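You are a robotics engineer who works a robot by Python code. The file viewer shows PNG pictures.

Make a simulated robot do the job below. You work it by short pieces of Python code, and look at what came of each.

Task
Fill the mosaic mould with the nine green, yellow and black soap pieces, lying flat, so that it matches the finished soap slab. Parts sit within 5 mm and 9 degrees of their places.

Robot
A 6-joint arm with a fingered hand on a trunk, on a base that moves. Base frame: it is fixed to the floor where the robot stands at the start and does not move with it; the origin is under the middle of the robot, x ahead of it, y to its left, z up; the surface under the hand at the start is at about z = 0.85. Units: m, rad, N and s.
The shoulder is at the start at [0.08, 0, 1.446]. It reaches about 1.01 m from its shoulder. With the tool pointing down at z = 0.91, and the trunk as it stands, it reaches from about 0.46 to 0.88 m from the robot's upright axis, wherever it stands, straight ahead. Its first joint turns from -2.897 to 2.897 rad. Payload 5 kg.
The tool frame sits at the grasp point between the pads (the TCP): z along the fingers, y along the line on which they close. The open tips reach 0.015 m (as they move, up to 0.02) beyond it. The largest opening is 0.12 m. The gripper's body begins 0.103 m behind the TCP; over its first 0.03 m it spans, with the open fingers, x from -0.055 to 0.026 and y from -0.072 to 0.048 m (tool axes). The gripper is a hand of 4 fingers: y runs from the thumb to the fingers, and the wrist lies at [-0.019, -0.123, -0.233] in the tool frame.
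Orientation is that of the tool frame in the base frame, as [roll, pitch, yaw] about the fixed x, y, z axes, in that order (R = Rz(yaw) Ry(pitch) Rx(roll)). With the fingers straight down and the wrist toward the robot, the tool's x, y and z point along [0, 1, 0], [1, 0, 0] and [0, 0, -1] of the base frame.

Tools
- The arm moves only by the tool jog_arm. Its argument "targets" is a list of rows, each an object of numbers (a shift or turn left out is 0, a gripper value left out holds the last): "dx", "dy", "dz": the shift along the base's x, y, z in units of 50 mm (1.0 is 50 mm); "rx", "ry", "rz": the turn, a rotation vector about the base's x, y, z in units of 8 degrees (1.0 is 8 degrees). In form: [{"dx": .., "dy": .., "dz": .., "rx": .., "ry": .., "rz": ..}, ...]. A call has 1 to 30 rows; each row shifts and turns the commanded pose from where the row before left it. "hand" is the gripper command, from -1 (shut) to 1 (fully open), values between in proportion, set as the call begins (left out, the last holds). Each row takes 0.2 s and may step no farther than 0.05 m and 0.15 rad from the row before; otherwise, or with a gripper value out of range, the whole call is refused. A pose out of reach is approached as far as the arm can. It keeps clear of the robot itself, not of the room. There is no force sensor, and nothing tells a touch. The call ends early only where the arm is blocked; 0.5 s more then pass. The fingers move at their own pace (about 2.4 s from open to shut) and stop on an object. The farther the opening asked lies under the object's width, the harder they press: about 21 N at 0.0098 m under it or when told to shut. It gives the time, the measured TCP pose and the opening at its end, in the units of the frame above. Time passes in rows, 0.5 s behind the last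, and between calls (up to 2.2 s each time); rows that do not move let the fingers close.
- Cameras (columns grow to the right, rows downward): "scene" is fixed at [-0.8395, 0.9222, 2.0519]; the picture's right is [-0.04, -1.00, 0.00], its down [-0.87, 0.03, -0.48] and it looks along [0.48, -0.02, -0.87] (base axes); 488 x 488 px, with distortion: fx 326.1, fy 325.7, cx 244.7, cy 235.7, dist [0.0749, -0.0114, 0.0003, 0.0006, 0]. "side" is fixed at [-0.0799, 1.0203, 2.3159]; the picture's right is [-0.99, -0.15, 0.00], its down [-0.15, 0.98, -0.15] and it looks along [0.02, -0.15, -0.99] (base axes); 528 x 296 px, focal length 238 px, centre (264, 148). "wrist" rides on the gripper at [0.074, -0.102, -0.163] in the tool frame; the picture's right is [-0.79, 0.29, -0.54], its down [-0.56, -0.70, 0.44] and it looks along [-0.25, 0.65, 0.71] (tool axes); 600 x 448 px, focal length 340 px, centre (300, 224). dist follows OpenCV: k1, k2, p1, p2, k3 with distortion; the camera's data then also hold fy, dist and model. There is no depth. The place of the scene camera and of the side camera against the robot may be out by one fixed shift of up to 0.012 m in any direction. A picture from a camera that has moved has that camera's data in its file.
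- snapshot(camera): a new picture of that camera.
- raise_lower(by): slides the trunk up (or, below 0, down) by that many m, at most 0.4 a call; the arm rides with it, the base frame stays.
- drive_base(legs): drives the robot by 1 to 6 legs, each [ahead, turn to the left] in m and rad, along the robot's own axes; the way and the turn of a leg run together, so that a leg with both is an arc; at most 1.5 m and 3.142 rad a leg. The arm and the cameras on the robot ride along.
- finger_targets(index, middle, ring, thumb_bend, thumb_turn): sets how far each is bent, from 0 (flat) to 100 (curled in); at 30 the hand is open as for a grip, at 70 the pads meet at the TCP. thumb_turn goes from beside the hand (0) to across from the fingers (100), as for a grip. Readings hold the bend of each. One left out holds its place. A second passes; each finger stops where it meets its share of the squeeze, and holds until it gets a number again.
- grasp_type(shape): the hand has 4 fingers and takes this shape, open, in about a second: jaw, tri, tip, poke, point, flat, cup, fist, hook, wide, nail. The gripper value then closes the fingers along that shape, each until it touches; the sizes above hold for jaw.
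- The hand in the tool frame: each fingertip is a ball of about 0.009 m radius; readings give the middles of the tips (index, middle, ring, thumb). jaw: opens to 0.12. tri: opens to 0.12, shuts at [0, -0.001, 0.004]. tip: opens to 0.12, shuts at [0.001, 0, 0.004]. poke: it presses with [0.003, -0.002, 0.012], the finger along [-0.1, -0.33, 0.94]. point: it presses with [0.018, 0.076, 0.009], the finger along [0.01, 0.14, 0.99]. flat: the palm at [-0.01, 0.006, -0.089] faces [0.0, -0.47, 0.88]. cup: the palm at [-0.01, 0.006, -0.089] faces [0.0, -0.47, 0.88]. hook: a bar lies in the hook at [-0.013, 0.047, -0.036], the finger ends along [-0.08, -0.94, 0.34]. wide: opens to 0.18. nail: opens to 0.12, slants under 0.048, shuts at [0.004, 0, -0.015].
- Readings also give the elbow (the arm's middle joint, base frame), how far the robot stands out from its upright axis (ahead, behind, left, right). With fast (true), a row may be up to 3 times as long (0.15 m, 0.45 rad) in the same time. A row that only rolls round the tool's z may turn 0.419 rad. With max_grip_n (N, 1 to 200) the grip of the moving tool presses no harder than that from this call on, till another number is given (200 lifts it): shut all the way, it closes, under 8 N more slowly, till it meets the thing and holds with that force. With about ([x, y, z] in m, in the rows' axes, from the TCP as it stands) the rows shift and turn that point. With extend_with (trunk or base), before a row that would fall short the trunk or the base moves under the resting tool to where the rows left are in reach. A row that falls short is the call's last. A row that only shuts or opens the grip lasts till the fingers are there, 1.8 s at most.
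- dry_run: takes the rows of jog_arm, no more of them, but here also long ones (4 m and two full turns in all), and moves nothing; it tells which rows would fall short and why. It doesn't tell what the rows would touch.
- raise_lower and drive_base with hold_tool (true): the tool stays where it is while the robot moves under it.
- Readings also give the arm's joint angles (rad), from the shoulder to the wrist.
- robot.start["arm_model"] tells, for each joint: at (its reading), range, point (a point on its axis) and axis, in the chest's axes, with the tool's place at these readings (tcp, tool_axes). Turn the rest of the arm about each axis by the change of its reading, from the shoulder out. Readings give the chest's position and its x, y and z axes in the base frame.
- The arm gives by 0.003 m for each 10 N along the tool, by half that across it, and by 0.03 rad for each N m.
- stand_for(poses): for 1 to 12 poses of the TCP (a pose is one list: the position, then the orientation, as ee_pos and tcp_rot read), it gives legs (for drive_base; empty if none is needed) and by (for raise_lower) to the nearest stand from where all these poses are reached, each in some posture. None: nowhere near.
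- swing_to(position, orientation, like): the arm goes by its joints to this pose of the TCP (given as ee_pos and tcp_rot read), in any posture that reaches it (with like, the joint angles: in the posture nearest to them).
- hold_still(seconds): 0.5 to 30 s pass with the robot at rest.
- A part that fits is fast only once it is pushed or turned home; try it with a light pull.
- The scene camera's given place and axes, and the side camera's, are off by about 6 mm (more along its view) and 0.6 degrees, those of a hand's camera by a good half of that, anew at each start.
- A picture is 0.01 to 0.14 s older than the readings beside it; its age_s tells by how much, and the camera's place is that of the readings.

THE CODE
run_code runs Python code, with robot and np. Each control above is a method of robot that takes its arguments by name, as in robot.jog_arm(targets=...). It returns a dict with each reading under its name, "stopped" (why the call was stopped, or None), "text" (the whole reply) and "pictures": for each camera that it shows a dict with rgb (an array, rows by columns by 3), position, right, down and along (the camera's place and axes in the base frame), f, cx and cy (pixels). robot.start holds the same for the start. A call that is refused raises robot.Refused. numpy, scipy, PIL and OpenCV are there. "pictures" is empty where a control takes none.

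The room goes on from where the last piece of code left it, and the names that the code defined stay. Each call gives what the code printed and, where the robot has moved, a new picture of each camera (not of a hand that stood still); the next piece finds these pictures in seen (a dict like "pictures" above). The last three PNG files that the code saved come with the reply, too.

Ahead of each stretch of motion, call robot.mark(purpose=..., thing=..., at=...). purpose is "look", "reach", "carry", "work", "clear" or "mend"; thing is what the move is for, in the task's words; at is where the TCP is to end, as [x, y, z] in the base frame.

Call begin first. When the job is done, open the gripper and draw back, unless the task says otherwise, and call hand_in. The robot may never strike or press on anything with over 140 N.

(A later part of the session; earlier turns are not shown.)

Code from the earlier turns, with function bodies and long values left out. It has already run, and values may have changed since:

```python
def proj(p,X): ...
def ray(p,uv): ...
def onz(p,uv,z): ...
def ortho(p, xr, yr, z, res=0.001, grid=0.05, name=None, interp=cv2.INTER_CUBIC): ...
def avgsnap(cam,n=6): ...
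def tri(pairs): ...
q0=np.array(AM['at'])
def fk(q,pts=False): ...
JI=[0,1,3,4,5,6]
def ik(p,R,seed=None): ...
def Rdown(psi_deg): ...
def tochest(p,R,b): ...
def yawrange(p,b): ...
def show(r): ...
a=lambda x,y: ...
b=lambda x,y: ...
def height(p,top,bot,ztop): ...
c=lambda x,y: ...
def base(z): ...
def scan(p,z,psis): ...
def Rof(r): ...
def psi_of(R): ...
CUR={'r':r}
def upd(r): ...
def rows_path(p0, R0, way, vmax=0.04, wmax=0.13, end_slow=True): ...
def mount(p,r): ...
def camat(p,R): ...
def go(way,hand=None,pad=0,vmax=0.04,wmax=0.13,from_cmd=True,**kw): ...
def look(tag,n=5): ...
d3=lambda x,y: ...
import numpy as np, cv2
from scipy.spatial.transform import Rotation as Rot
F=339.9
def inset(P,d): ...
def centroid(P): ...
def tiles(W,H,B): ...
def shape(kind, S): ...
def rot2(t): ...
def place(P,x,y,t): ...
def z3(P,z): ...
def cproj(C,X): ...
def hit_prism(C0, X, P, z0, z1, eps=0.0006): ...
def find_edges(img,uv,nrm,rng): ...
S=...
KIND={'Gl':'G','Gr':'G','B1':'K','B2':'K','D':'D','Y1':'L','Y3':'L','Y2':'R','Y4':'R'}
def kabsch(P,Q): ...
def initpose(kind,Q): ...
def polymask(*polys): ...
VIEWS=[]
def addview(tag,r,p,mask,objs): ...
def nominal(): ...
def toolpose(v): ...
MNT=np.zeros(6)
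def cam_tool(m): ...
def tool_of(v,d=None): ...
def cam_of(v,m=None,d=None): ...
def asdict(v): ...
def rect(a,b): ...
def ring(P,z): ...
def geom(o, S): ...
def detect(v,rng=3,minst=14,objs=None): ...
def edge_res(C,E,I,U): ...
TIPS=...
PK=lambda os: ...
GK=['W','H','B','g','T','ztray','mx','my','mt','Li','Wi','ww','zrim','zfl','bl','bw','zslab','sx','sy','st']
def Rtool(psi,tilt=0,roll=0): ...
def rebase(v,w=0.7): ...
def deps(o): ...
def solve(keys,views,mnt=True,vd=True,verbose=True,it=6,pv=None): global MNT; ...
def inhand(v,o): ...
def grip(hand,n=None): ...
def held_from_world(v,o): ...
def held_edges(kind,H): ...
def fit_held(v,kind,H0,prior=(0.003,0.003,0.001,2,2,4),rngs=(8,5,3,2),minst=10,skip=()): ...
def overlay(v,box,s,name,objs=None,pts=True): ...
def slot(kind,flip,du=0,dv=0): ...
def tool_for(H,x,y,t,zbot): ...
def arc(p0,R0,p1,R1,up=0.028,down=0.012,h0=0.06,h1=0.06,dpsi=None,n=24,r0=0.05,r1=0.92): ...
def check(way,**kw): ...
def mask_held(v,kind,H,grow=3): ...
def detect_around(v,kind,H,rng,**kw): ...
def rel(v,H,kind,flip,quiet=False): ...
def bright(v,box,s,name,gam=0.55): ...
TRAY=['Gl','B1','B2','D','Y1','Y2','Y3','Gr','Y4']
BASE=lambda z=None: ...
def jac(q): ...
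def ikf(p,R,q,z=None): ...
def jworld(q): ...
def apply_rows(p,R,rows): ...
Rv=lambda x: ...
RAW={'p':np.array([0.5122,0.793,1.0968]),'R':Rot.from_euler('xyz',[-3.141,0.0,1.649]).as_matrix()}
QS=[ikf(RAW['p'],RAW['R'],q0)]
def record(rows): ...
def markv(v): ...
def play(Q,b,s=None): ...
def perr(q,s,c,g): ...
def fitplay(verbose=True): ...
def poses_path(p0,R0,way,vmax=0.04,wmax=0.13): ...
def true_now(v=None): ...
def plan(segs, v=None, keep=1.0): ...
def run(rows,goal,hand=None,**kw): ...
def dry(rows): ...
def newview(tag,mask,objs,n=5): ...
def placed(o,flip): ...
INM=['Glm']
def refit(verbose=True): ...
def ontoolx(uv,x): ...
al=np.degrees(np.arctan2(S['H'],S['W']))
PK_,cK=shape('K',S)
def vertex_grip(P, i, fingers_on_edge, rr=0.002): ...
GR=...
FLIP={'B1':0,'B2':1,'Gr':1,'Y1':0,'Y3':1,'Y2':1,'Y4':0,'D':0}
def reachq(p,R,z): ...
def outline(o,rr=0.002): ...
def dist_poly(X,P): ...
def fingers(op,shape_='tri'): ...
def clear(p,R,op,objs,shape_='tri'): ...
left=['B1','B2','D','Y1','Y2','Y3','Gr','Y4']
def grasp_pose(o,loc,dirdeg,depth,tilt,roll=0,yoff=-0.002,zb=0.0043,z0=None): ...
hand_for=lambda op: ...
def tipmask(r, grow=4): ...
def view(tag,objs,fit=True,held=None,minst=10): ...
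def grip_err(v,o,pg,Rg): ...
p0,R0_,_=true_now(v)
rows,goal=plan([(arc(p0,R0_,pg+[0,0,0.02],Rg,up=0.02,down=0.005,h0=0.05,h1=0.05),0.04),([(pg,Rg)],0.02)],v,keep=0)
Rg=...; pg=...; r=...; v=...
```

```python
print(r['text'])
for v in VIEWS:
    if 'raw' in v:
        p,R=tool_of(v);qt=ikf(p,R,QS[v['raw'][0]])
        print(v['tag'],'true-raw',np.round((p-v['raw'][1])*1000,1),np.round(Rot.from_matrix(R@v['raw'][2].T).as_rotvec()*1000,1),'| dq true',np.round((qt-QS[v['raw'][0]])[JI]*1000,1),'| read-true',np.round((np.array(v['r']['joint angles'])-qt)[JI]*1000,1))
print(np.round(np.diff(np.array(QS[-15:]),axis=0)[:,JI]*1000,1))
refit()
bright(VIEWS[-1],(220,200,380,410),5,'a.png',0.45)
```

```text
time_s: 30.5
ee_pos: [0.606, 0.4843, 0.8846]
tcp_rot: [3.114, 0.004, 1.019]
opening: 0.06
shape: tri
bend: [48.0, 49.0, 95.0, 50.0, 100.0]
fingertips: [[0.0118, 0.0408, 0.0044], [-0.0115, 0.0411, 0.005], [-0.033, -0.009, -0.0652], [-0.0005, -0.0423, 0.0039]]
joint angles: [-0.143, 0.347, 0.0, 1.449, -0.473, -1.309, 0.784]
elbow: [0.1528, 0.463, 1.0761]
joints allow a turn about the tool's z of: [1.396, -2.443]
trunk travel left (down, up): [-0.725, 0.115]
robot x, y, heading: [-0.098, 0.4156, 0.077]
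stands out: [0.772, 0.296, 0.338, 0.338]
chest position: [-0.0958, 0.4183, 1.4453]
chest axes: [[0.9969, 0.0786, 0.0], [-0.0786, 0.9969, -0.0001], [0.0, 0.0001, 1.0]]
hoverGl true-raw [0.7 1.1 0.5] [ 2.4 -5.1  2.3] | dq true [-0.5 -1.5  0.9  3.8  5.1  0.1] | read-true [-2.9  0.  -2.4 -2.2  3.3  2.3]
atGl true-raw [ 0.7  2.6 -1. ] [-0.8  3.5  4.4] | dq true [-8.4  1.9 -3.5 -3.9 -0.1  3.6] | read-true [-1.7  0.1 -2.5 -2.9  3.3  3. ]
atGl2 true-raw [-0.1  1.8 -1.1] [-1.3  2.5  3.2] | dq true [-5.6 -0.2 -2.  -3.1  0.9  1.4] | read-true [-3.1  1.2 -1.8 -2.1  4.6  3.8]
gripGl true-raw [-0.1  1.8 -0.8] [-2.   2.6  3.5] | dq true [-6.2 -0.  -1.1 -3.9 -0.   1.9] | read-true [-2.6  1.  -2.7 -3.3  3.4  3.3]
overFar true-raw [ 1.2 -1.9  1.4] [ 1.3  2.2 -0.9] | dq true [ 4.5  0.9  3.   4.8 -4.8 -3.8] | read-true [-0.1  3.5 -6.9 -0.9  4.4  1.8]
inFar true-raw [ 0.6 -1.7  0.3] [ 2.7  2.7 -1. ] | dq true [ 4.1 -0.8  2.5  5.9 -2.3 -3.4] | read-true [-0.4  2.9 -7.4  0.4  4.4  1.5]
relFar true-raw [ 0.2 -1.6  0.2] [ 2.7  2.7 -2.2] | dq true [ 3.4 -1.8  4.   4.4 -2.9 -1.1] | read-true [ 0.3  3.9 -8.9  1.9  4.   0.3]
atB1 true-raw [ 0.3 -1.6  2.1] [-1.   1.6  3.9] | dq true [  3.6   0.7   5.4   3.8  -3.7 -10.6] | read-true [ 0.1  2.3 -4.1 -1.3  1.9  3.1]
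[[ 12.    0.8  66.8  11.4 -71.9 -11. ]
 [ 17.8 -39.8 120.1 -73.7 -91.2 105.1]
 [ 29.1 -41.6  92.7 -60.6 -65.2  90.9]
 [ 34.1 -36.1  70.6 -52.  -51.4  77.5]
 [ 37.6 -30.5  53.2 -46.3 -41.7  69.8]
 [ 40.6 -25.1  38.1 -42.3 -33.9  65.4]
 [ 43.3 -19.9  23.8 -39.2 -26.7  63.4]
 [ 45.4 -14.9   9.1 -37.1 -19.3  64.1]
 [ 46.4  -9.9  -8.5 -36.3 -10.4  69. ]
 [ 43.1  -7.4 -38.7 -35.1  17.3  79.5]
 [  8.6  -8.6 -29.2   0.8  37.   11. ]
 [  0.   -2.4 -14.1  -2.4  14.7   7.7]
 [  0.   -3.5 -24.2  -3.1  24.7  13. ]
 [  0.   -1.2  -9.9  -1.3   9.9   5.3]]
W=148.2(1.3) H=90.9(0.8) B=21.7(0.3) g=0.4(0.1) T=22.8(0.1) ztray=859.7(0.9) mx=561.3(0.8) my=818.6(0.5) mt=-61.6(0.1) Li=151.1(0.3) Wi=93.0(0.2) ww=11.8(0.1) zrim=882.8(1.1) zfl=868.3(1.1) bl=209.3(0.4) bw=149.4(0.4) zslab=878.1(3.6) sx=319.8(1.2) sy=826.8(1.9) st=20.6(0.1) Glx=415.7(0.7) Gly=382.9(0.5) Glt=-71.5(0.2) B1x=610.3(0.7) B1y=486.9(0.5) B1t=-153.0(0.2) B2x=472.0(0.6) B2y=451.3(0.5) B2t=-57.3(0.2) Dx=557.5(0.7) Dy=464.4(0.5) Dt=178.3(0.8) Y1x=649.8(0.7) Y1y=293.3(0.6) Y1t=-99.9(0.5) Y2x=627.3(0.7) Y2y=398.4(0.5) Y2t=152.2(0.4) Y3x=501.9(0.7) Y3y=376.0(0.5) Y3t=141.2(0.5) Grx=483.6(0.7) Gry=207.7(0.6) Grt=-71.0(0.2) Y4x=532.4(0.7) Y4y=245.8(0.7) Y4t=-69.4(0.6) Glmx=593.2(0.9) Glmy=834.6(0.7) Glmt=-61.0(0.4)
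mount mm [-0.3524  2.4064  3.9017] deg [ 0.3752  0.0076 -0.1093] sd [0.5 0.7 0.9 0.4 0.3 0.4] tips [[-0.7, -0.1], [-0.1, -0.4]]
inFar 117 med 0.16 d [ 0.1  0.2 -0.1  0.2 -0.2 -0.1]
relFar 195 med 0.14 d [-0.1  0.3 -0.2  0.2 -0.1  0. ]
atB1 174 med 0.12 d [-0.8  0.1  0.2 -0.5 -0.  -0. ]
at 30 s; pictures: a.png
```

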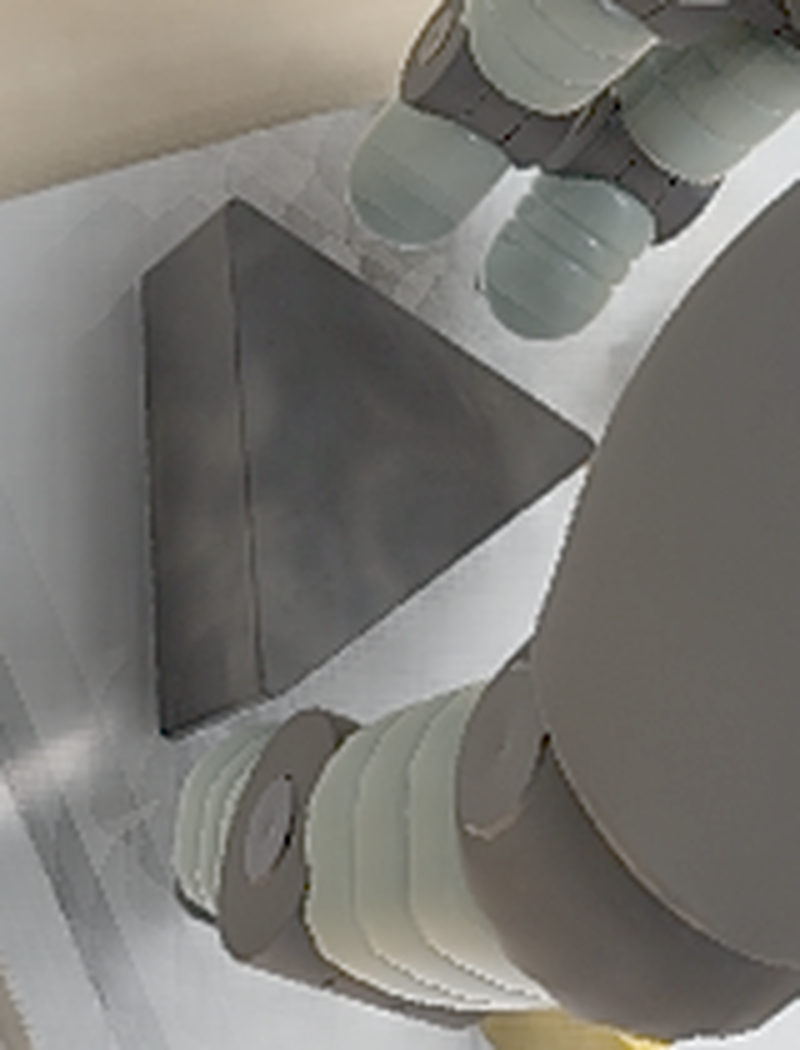

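```python
TIPS+=[(np.array([0.0113,0.0303,0.0049]),np.array([140+785/5,170+398/5])),(np.array([-0.0114,0.0298,0.0057]),np.array([140+923/5,170+490/5])),
       (np.array([0.0118,0.0408,0.0044]),np.array([220+411/5,200+186/5])),(np.array([-0.0115,0.0411,0.005]),np.array([220+546/5,200+278/5]))]
refit()
def rawerr(v):
    p,R=tool_of(v);return np.r_[p-v['raw'][1],Rot.from_matrix(R@v['raw'][2].T).as_rotvec()]
def pred_err(p,R):
    vs=[v for v in VIEWS if 'raw' in v and not v.get('touch')]
    feat=lambda p,R:np.r_[p/0.22,R[:2,1]/1.3]
    X=np.array([feat(v['raw'][1],v['raw'][2]) for v in vs]);Y=np.array([rawerr(v) for v in vs])
    k=lambda A,B:np.exp(-0.5*((A[:,None]-B[None])**2).sum(-1))+0.3
    return (k(feat(p,R)[None],X)@np.linalg.solve(k(X,X)+0.35*np.eye(len(X)),Y))[0]
def true_now(v): 
    p,R=tool_of(v);return p,R,np.r_[p-RAW['p'],Rot.from_matrix(R@RAW['R'].T).as_rotvec()]
def plan(segs,v,keep=1.0):
    p,R,e0=true_now(v);PS=[];pp_,RR_=p,R
    for way_,vm in segs:
        PS+=poses_path(pp_,RR_,way_,vm);pp_,RR_=PS[-1]
    e1=keep*e0+(1-keep)*pred_err(*PS[-1]);rows=[];rp,rR=RAW['p'],RAW['R']
    L=np.cumsum([np.linalg.norm(b_[0]-a_[0]) for a_,b_ in zip([(p,R)]+PS,PS)])+1e-9
    for (p,R),l in zip(PS,L/L[-1]):
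        e=e0+(e1-e0)*np.clip((l-0.1)/0.7,0,1);p2,R2=p-e[:3],Rv(-e[3:])@R
        d=(p2-rp)/0.05;t=np.degrees(Rot.from_matrix(R2@rR.T).as_rotvec())/8;rp,rR=p2,R2
        rows.append({k:float(x) for k,x in zip(('dx','dy','dz','rx','ry','rz'),np.r_[d,t])})
    return rows,PS[-1]
v=VIEWS[-1]
pg,Rg=grasp_pose('B1',GR['B1'][0],GR['B1'][1],0.0048,-1.5);grip_err(v,'B1',pg,Rg)
rows,goal=plan([([(pg,Rg)],0.02)],v)
r=run(rows,goal)
v=view('atB1b',['B1','D','Y1','Y2','Y3','B2','Y4']);grip_err(v,'B1',pg,Rg)
```

```text
W=148.2(1.3) H=90.9(0.8) B=21.7(0.3) g=0.4(0.1) T=22.8(0.1) ztray=859.7(0.8) mx=561.3(0.8) my=818.9(0.4) mt=-61.6(0.1) Li=151.1(0.3) Wi=93.0(0.2) ww=11.8(0.1) zrim=882.9(0.9) zfl=868.4(0.9) bl=209.3(0.4) bw=149.4(0.4) zslab=878.1(3.6) sx=319.8(1.2) sy=827.2(1.9) st=20.7(0.1) Glx=415.8(0.6) Gly=383.2(0.4) Glt=-71.5(0.2) B1x=610.4(0.7) B1y=487.2(0.4) B1t=-153.0(0.2) B2x=472.0(0.6) B2y=451.6(0.4) B2t=-57.3(0.2) Dx=557.6(0.7) Dy=464.7(0.4) Dt=178.3(0.8) Y1x=649.9(0.7) Y1y=293.5(0.6) Y1t=-99.9(0.5) Y2x=627.4(0.7) Y2y=398.7(0.5) Y2t=152.2(0.4) Y3x=502.0(0.7) Y3y=376.3(0.5) Y3t=141.2(0.5) Grx=483.7(0.7) Gry=207.9(0.6) Grt=-71.0(0.2) Y4x=532.5(0.7) Y4y=246.0(0.7) Y4t=-69.4(0.6) Glmx=593.2(0.9) Glmy=835.0(0.6) Glmt=-61.0(0.4)
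mount mm [-0.0399  2.5166  3.7965] deg [ 0.3751  0.0059 -0.1143] sd [0.4 0.7 0.8 0.4 0.3 0.4] tips [[-0.4, 0.3], [0.2, 0.1], [0.5, -0.7], [-0.7, 0.7], [-0.1, -0.9], [-0.4, -0.3]]
inFar 117 med 0.16 d [ 0.2  0.2 -0.1  0.2 -0.2 -0. ]
relFar 195 med 0.14 d [-0.1  0.3 -0.2  0.2 -0.1  0. ]
atB1 174 med 0.11 d [-1.   0.2  0.2 -0.5 -0.  -0.1]
tool off the planned pose (tool axes) mm [-6.6  2.7 -2.4] deg [-0.1 -0.2  0.2]
t 31.1 rows 1 pos [0.6065, 0.4922, 0.8813] psi -31.8 err [ 0.4  0.3 -0.8] open 0.06 stopped None chest z 1.4453

atB1b 149 med 0.15 d [-0.1  0.1 -0.1 -0.5 -0.   0.7]
tool off the planned pose (tool axes) mm [ 0.1 -0.   0.4] deg [0.1 0.2 0.2]
at 31 s; pictures: scene, wrist, side
```

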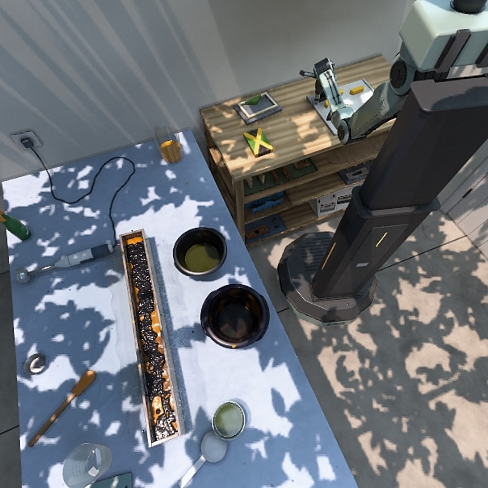

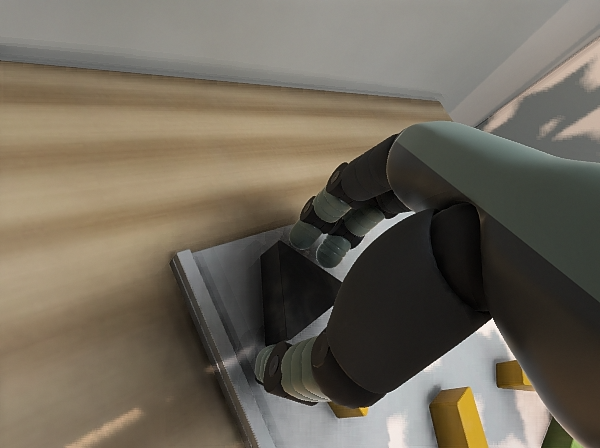

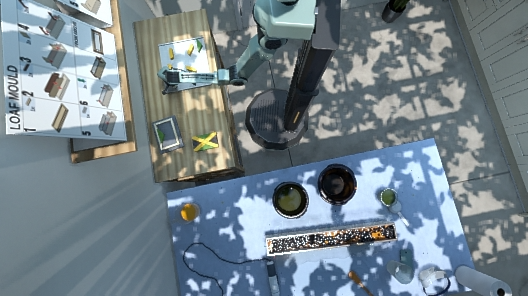

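```python
def close_on(o,others,n=8,box=(200,180,400,400)):
    vp=VIEWS[-1];r=grip(-1,n)
    v=view('grip'+o,others,fit=False);v['tp']=vp['tp'];v['d']=vp['d'].copy();v['touch']=True
    for rng in (3,2): detect(v,rng)
    if v['obs']: solve([],[v],mnt=False,verbose=False)
    H=fit_held(v,KIND[o.rstrip('mn')],held_from_world(v,o),prior=(0.003,0.003,0.0005,1,1,4),rngs=(7,5,3,2),minst=5)
    overlay(v,box,5,'a.png');return H
H=close_on('B1',['D','Y1','Y2','Y3','B2','Y4'])
bright(VIEWS[-1],(220,200,380,410),5,'b.png',0.45)
```

```text
t 32.4 pos [0.6065, 0.4923, 0.8809] open 0.0491 bend [54.0, 54.0, 98.0, 53.0, 100.0] tips [[0.0103, 0.0337, 0.005], [-0.0111, 0.0341, 0.0042], [-0.0328, -0.0079, -0.0696], [0.0003, -0.0349, 0.0028]] stopped None
held: change mm [-1.   2.7  0.1] deg [-0.7  0.1 -0.6] sd [0.2 0.4 0.5 0.6 0.8 0.6] in tool [-2.6  8.9 -1. ] edges [28 12  1 28] med 0.23
at 32 s; pictures: scene, wrist, side, a.png, b.png
```

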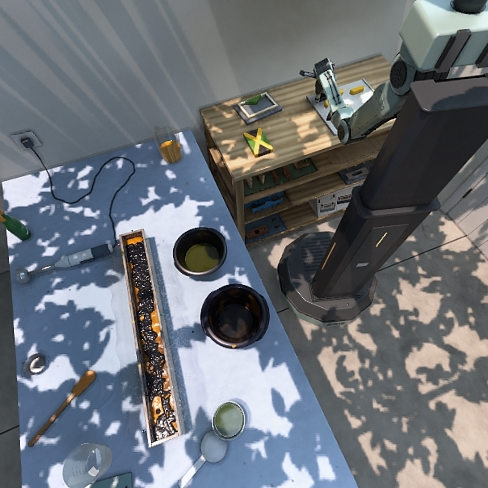

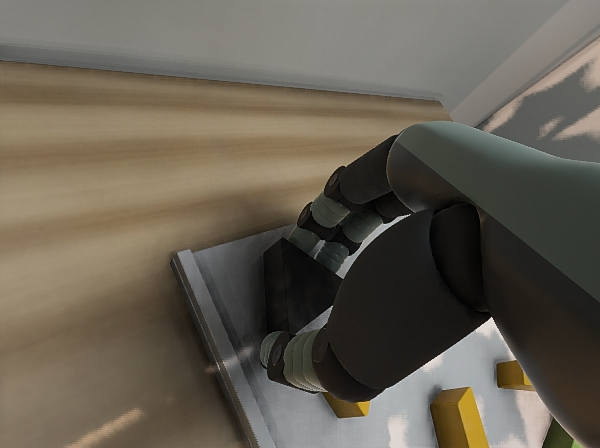

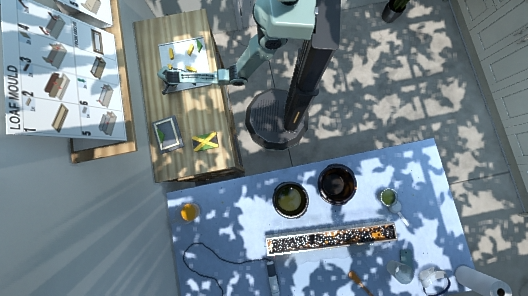

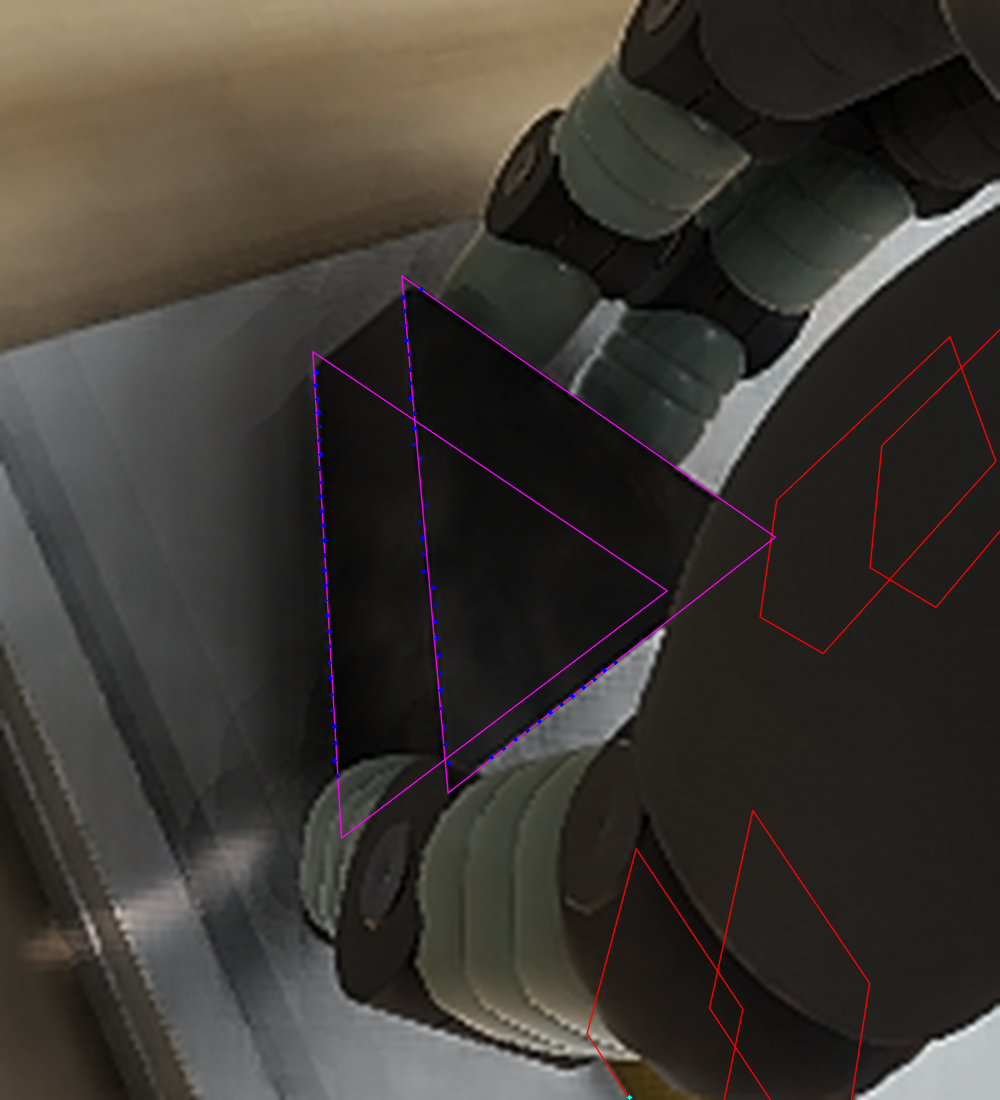

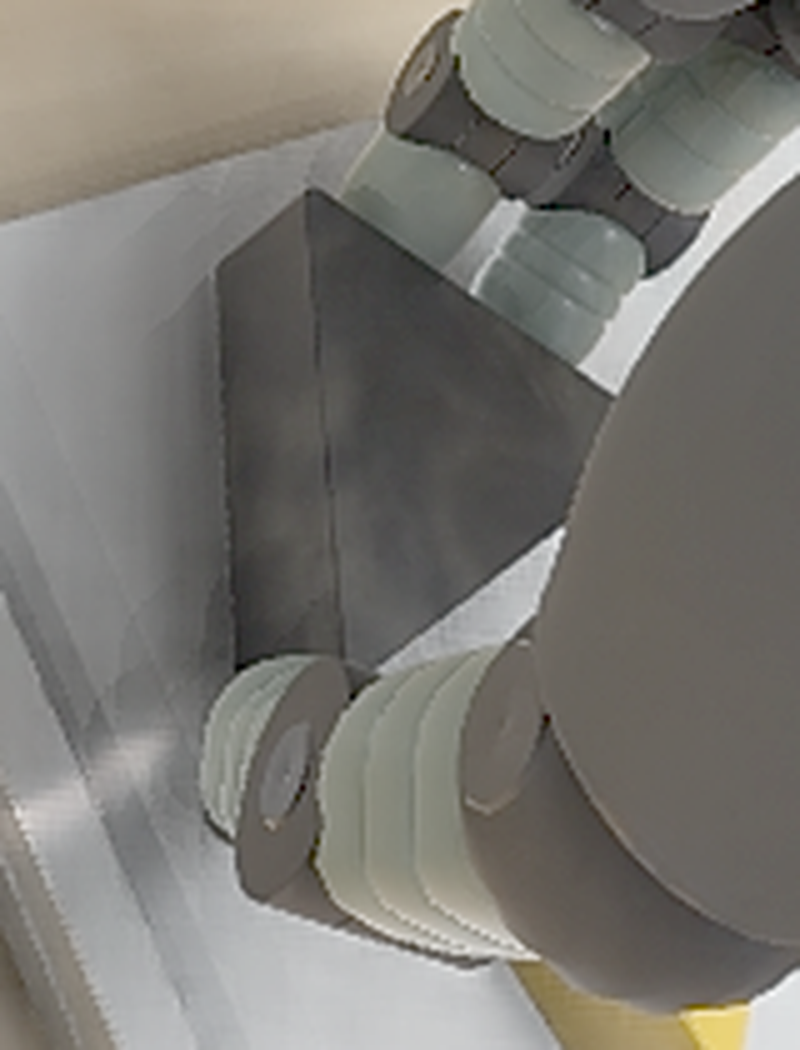

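```python
def carry(o,H,flip,du,dv,hover,thing,zfin,dpsi=None,up=0.028,h0=0.05,h1=0.04,go_=True):
    v=VIEWS[-1];p0,R0_,_=true_now(v);kind=KIND[o]
    pp,Rp=tool_for(H,*slot(kind,flip,du,dv),S['zfl']+hover)
    rows,goal=plan([(arc(p0,R0_,pp,Rp,up=up,down=0.012,h0=h0,h1=h1,dpsi=dpsi),0.04)],v,keep=0)
    if dry(rows) and go_:
        robot.mark(purpose='carry',thing=thing,at=(pp-[0,0,hover-zfin]).tolist())
        return run(rows,goal)
def check_held(tag,o,H,flip,box=(100,140,480,448),s=3,update=False,prior=(0.001,0.001,0.001,1,1,1.5)):
    kind=KIND[o];v=view(tag,['mould']+INM,held=(kind,H),minst=7)
    refit(False)
    H2=fit_held(v,kind,H,prior=prior,rngs=(3,2),minst=5);print('as gripped:');rel(v,H,kind,flip);print('as seen now:');rel(v,H2,kind,flip)
    for m in INM: placed(m,FLIPM[m])
    overlay(v,box,s,'a.png',pts=False);bright(v,(170,180,400,410),5,'b.png');return H2
FLIPM={'Glm':0}
Hg=H
r=carry('B1',H,0,-0.001,0,0.024,'black soap piece',0.005)
print(r['fingertips'])
H2=check_held('overRight','B1',Hg,0)
```

```text
15 rows ok
t 35.9 rows 15 pos [0.5816, 0.764, 0.9144] psi 60.3 err [0.6 0.2 0.4] open 0.0494 stopped None chest z 1.4453
[[0.0116, 0.0326, 0.0053], [-0.0105, 0.0331, 0.0038], [-0.0332, -0.0049, -0.0768], [0.0003, -0.0349, 0.0028]]

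overRight 312 med 0.16 d [ 0.1 -0.2  0.6  0.3  0.2  1.1]
held: change mm [ 0.1 -0.2 -0. ] deg [-0.3  0.2 -0.2] sd [0.2 0.5 0.8 0.6 0.8 0.6] in tool [-2.6  8.7 -1. ] edges [27 12  0 24] med 0.16
as gripped:
piece off its place (u,v) foot [-0.8 -0.3] top [-0.9 -0.2] yaw 0.2 foot over floor 24.2 tip middles over floor [ 41.5  43.1 122.7  41.9]
as seen now:
piece off its place (u,v) foot [-0.7 -0.6] top [-0.8 -0.4] yaw -0.0 foot over floor 24.2 tip middles over floor [ 41.5  43.1 122.7  41.9]
Glm off (u,v) mm [0.8 1.4] yaw 0.6
at 36 s; pictures: scene, wrist, side, a.png, b.png
```

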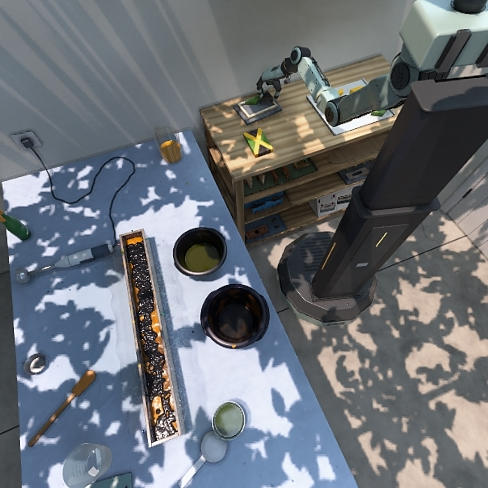

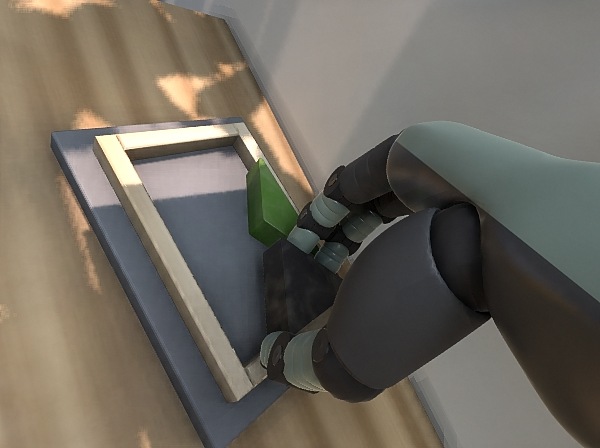

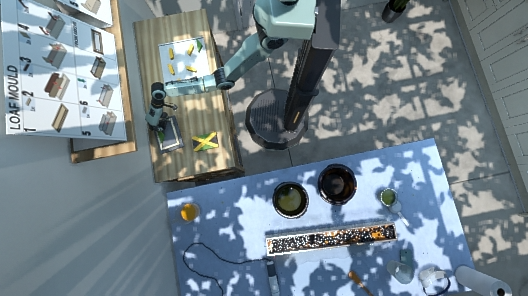

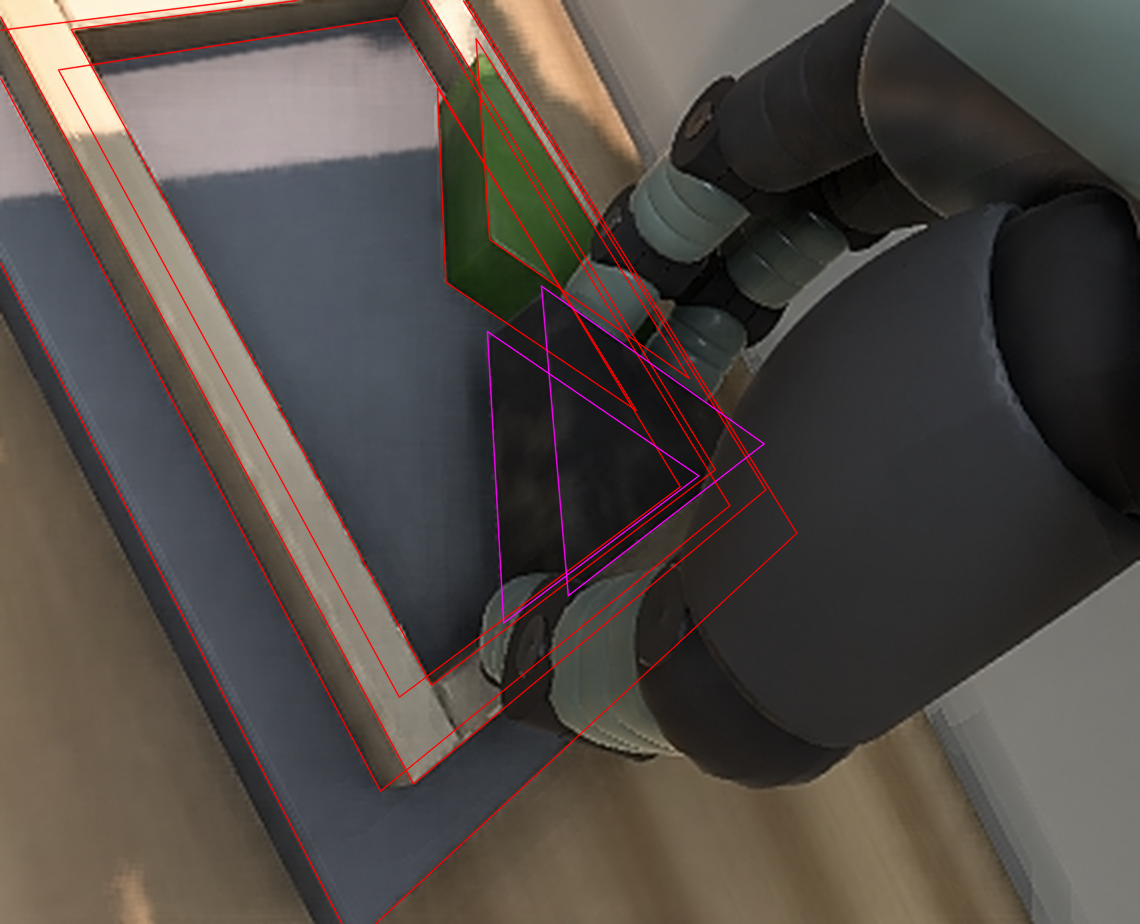

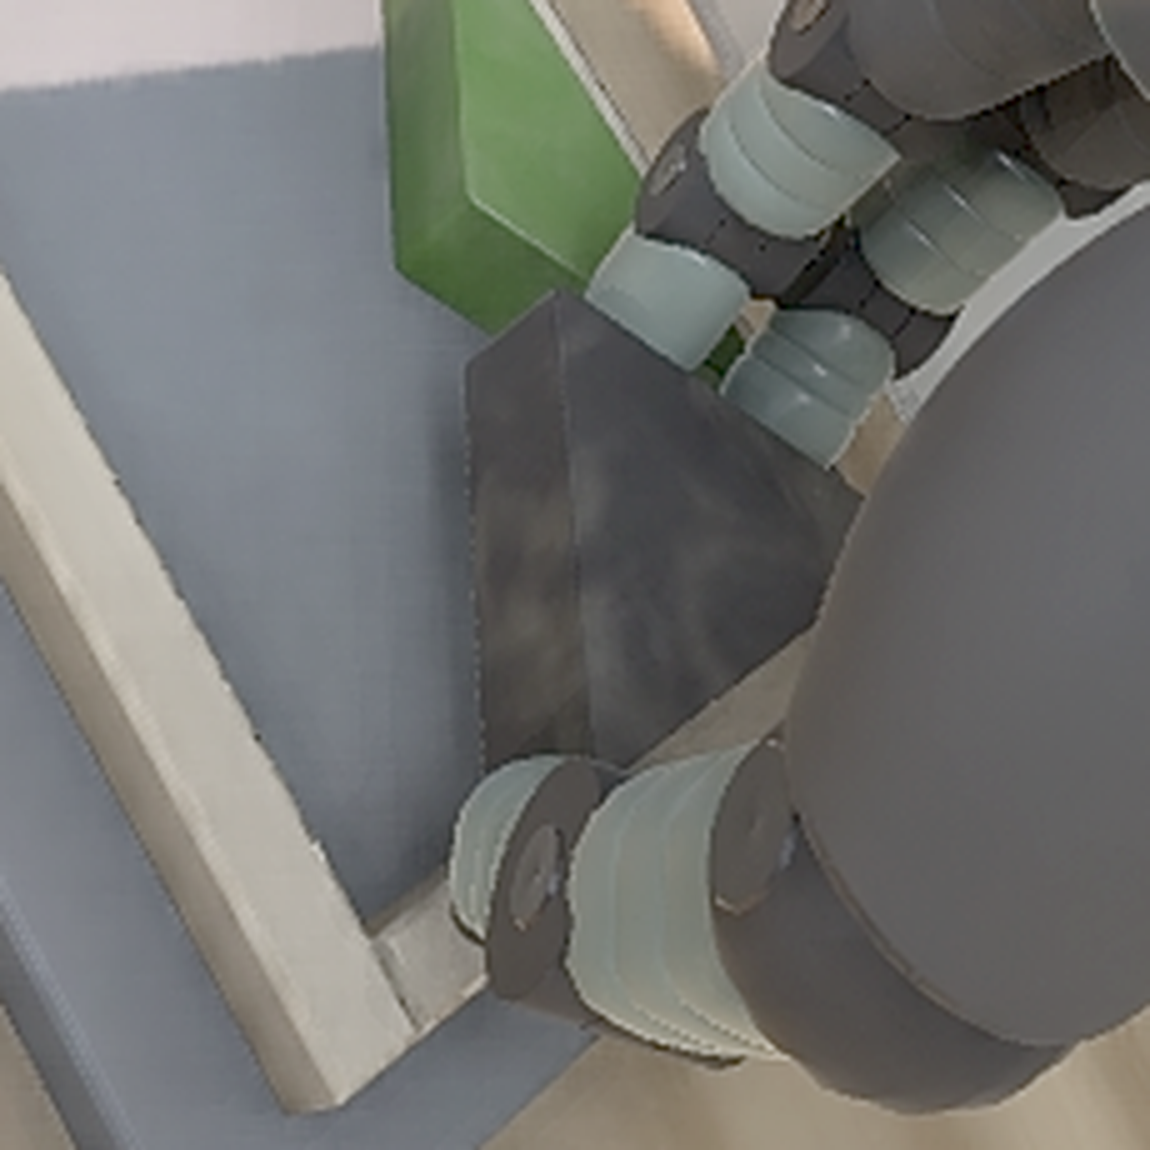

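```python
def lower(o,H,flip,steps,tag,keepR=True,vm=0.012):
    # steps: (du,dv,foot height) of the piece
    v=VIEWS[-1];kind=KIND[o];way=[tool_for(H,*slot(kind,flip,du,dv),S['zfl']+z) for du,dv,z in steps]
    rows,goal=plan([([w],vm) for w in way],v)
    r=run(rows,goal);v=view(tag,['mould']+INM,held=(kind,H),minst=7);print(r['fingertips'])
    H2=fit_held(v,kind,H,prior=(0.001,0.001,0.001,1,1,1.5),rngs=(3,2),minst=5);print('as before:');rel(v,H,kind,flip);print('as seen now:');rel(v,H2,kind,flip)
    bright(v,(170,180,400,410),5,'b.png');return H2
H=((Hg[0]+H2[0])/2,Rot.from_matrix([Hg[1],H2[1]]).mean().as_matrix())
H3=lower('B1',H,0,[(-0.0005,-0.0003,0.011),(0.0015,-0.0003,0.0062)],'inRight',vm=0.015)
```

```text
t 36.6 rows 2 pos [0.5809, 0.7613, 0.899] psi 60.3 err [-0.9 -0.2  2.6] open 0.0487 stopped None chest z 1.446

inRight 308 med 0.18 d [ 0.   1.1  0.3 -0.2  0.6  1.1]
[[0.0115, 0.0343, 0.0052], [-0.0107, 0.0344, 0.0046], [-0.0332, -0.0049, -0.0768], [0.0012, -0.034, 0.003]]
held: change mm [-0.2 -0.1  0.1] deg [-0.6  0.3 -0.4] sd [0.2 0.5 0.8 0.6 0.8 0.6] in tool [-2.4  8.9 -1. ] edges [29 10  0 26] med 0.18
as before:
piece off its place (u,v) foot [ 0.7 -1.1] top [ 0.8 -1.1] yaw 0.1 foot over floor 9.0 tip middles over floor [ 26.7  27.4 107.2  26.3]
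as seen now:
piece off its place (u,v) foot [ 0.4 -1.4] top [ 0.6 -1.2] yaw -0.3 foot over floor 9.1 tip middles over floor [ 26.7  27.4 107.2  26.3]
at 37 s; pictures: scene, wrist, side, b.png
```

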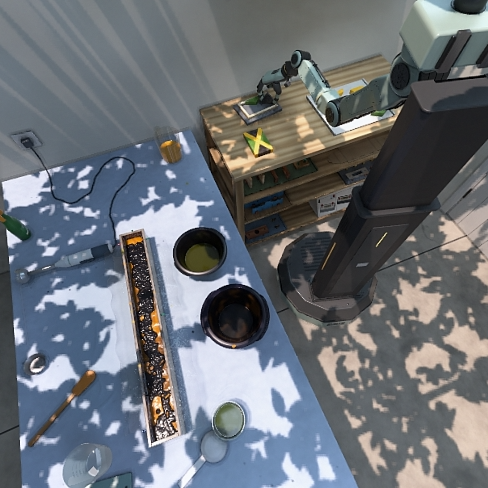

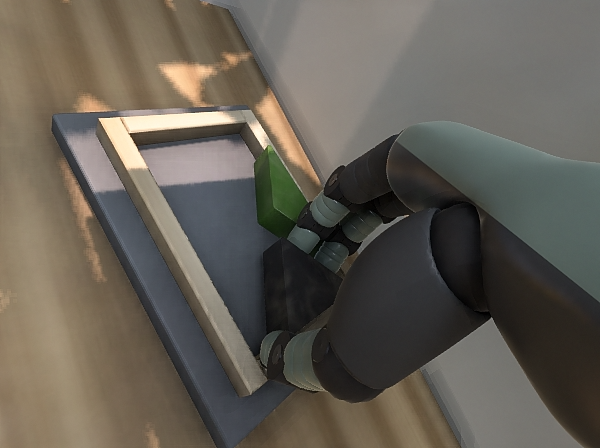

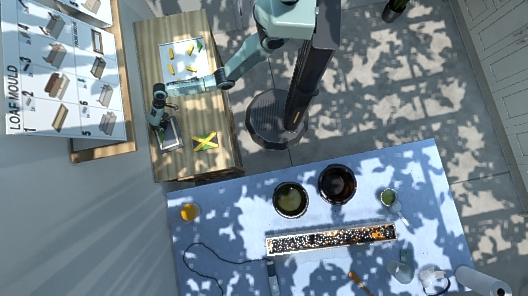

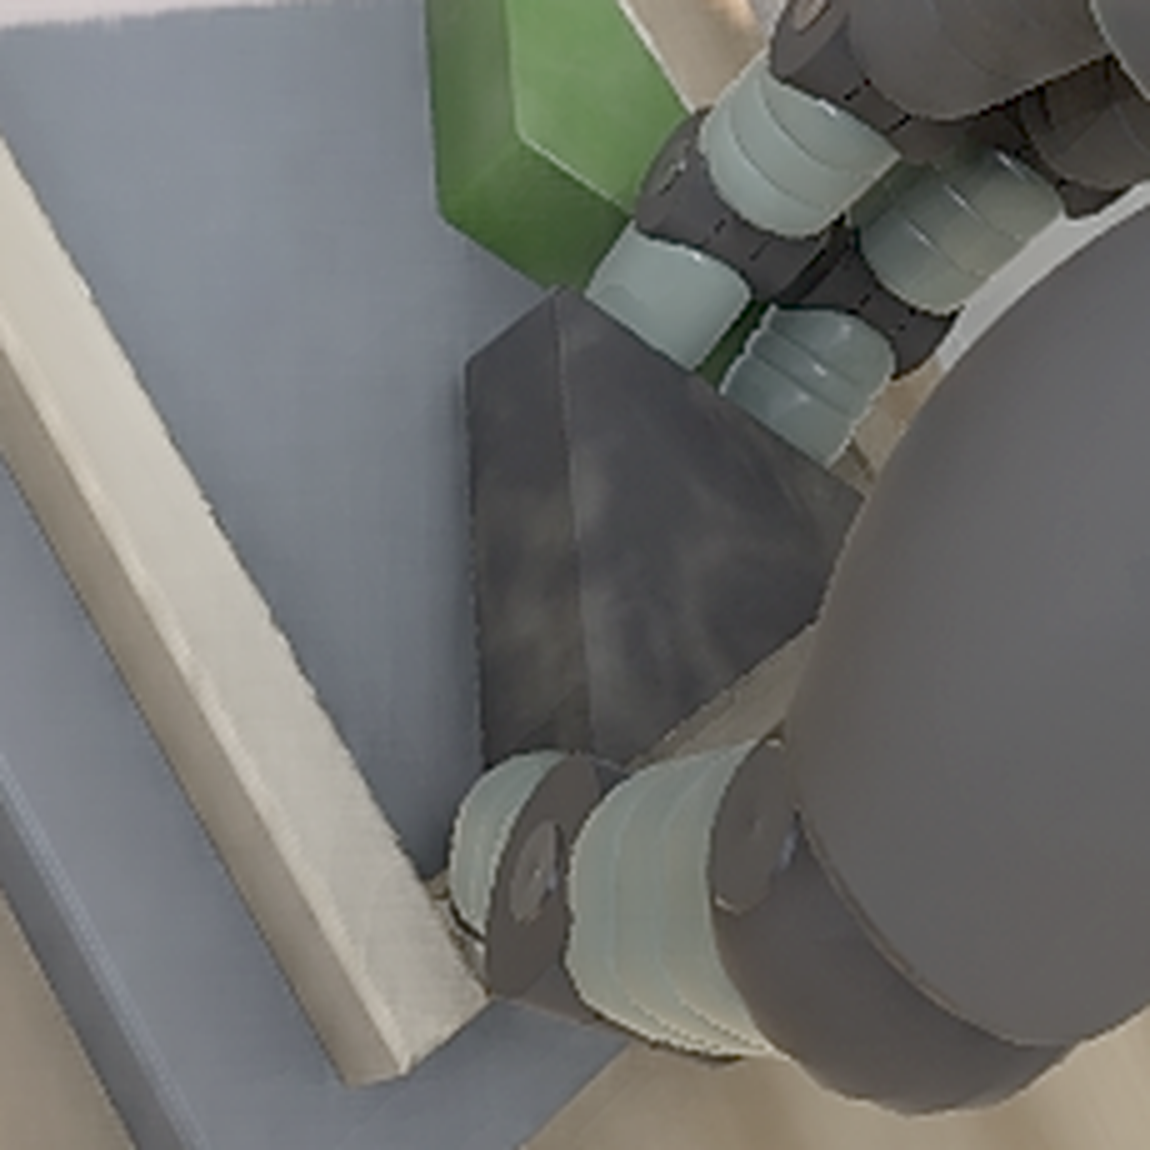

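```python
VIEWS[-1]['touch']=True
rows=[{'dz':0.0024/0.05}]
r=run(rows,CUR['goal'])
v=view('inRight2',['mould']+INM,held=('K',H),minst=7);print(r['fingertips'],np.round(rawerr(v)*1000,1),np.round(rawerr(VIEWS[-3])*1000,1))
H3=fit_held(v,'K',H,prior=(0.001,0.001,0.001,1,1,1.5),rngs=(3,2),minst=5);rel(v,H,'K',0);rel(v,H3,'K',0)
bright(v,(170,180,400,410),5,'b.png')
```

```text
t 37.3 rows 1 pos [0.5812, 0.7612, 0.899] psi 60.2 err [-0.6 -0.3  2.6] open 0.0487 stopped None chest z 1.4461

inRight2 309 med 0.17 d [ 0.1  0.1 -0.3 -0.4  0.4  0.9]
[[0.0115, 0.0343, 0.0052], [-0.0107, 0.0344, 0.0046], [-0.0332, -0.0049, -0.0768], [0.0012, -0.034, 0.003]] [-0.4 -1.5  1.4 -0.4  6.8  2.3] [ 0.2 -1.6  1.  -2.6  2.5  2. ]
held: change mm [-0.2 -0.2 -0. ] deg [-0.5  0.3 -0.5] sd [0.2 0.5 0.8 0.6 0.8 0.6] in tool [-2.3  8.8 -1. ] edges [29 10  0 27] med 0.17
piece off its place (u,v) foot [ 1.  -0.8] top [ 1.1 -0.8] yaw 0.0 foot over floor 9.0 tip middles over floor [ 26.7  27.3 107.3  26.4]
piece off its place (u,v) foot [ 0.7 -1.2] top [ 0.9 -0.9] yaw -0.5 foot over floor 9.0 tip middles over floor [ 26.7  27.3 107.3  26.4]
at 37 s; pictures: scene, wrist, side, b.png
```

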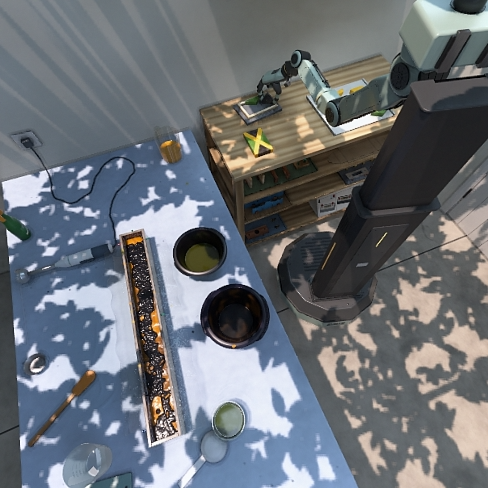

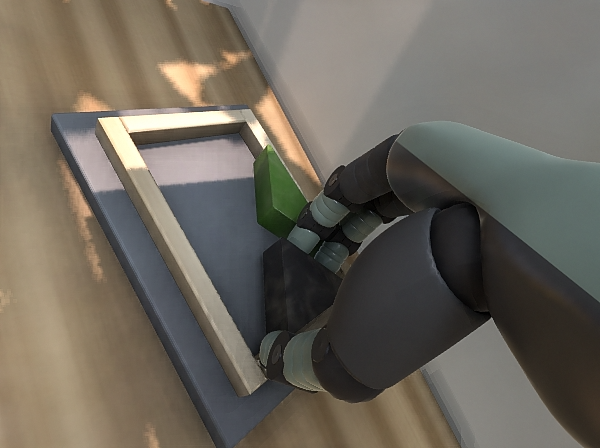

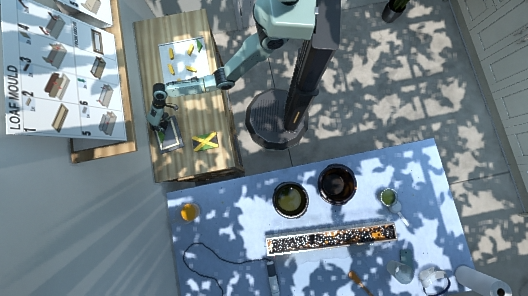

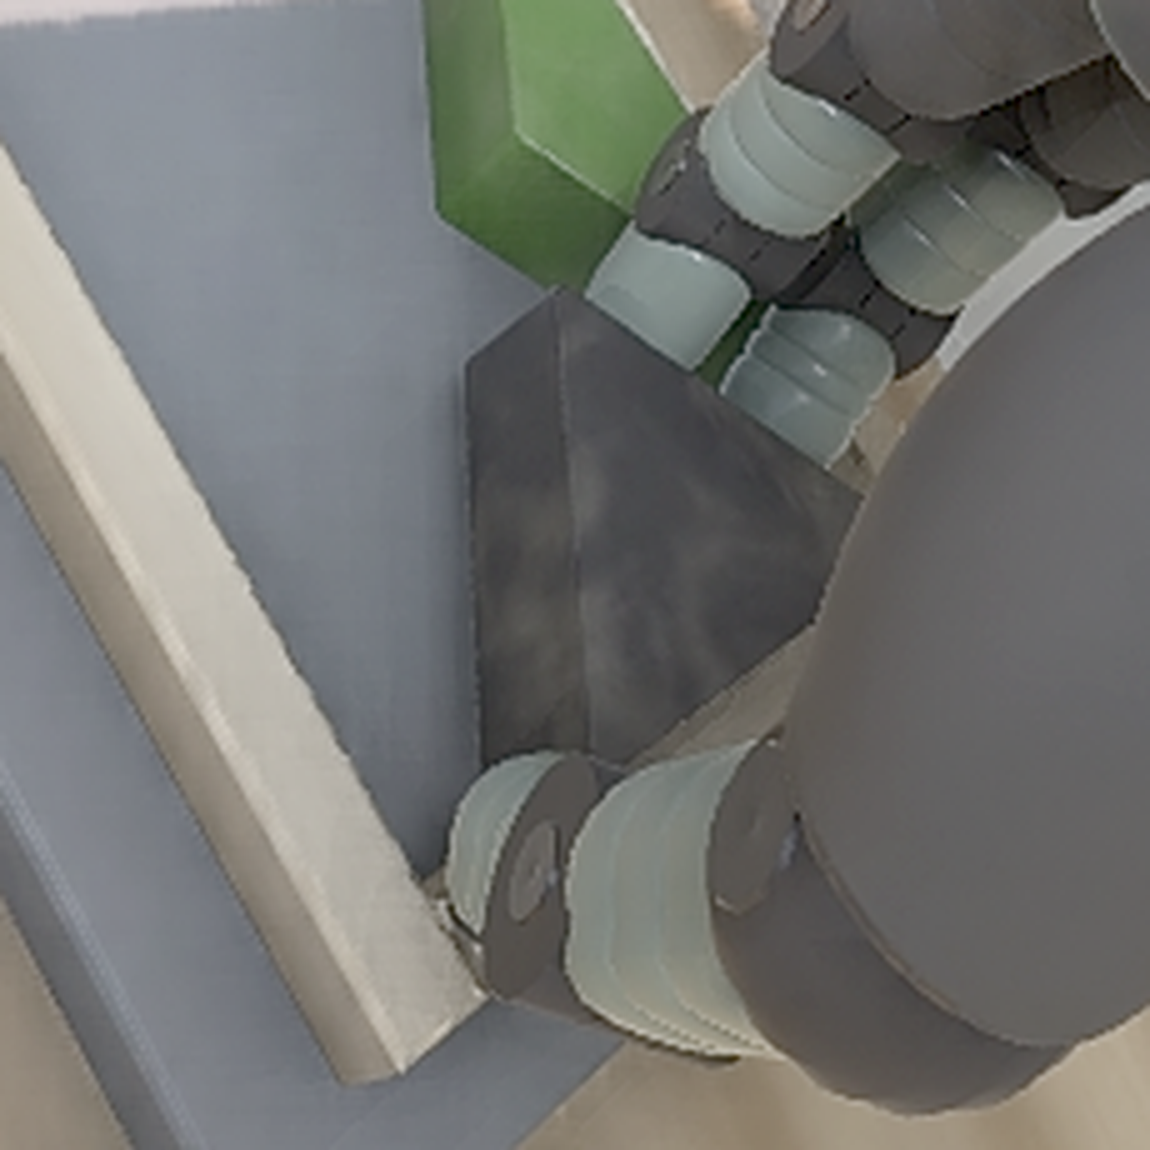

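```python
VIEWS[-1]['touch']=True
def uv2w(du,dv): return rot2(S['mt'])@np.array([du,dv])
def release(o,flip,op,thing,shift=(0,0,0),guess=(0,0),box=(140,140,400,410)):
    p=np.array(CUR['r']['ee_pos']);robot.mark(purpose='clear',thing=thing,at=(p+[0,0,0.04]).tolist())
    if any(shift):
        d=uv2w(*shift[:2])/0.05;r=run([{'dx':float(d[0]),'dy':float(d[1]),'dz':shift[2]/0.05},{}],CUR['goal'],hand=hand_for(op))
    else: r=grip(hand_for(op))
    m=o+'m';S[m+'x'],S[m+'y'],S[m+'t']=slot(KIND[o],flip,*guess);FLIPM[m]=flip
    v=view('rel'+o,['mould']+INM+[m],fit=False)
    for rng in (4,2): detect(v,rng,minst=7);v['obs'].pop(m,None);solve([],[v],mnt=False,verbose=False)
    for rng in (5,3,2): detect(v,rng,minst=6);solve(PK([m]),[v],mnt=False,verbose=rng==2)
    INM.append(m)
    for k in INM: placed(k,FLIPM[k])
    overlay(v,box,4,'a.png');bright(v,box,4,'b.png');return v
v=release('B1',0,0.062,'black soap piece',shift=(0.0004,0.0006,0.001),guess=(0.001,-0.0007))
```

```text
t 38.1 rows 2 pos [0.5831, 0.7611, 0.8992] psi 60.3 err [ 1.3 -0.4  2.8] open 0.0531 stopped None chest z 1.4461
B1mx=586.6(0.2) B1my=766.9(0.3) B1mt=-61.8(0.4)
relB1 393 med 0.17 d [-0.5 -0.2 -0.1  0.   0.3  1.1]
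Glm off (u,v) mm [0.8 1.4] yaw 0.6
B1m off (u,v) mm [ 1.5 -2.3] yaw -0.1
at 38 s; pictures: scene, wrist, side, a.png, b.png
```

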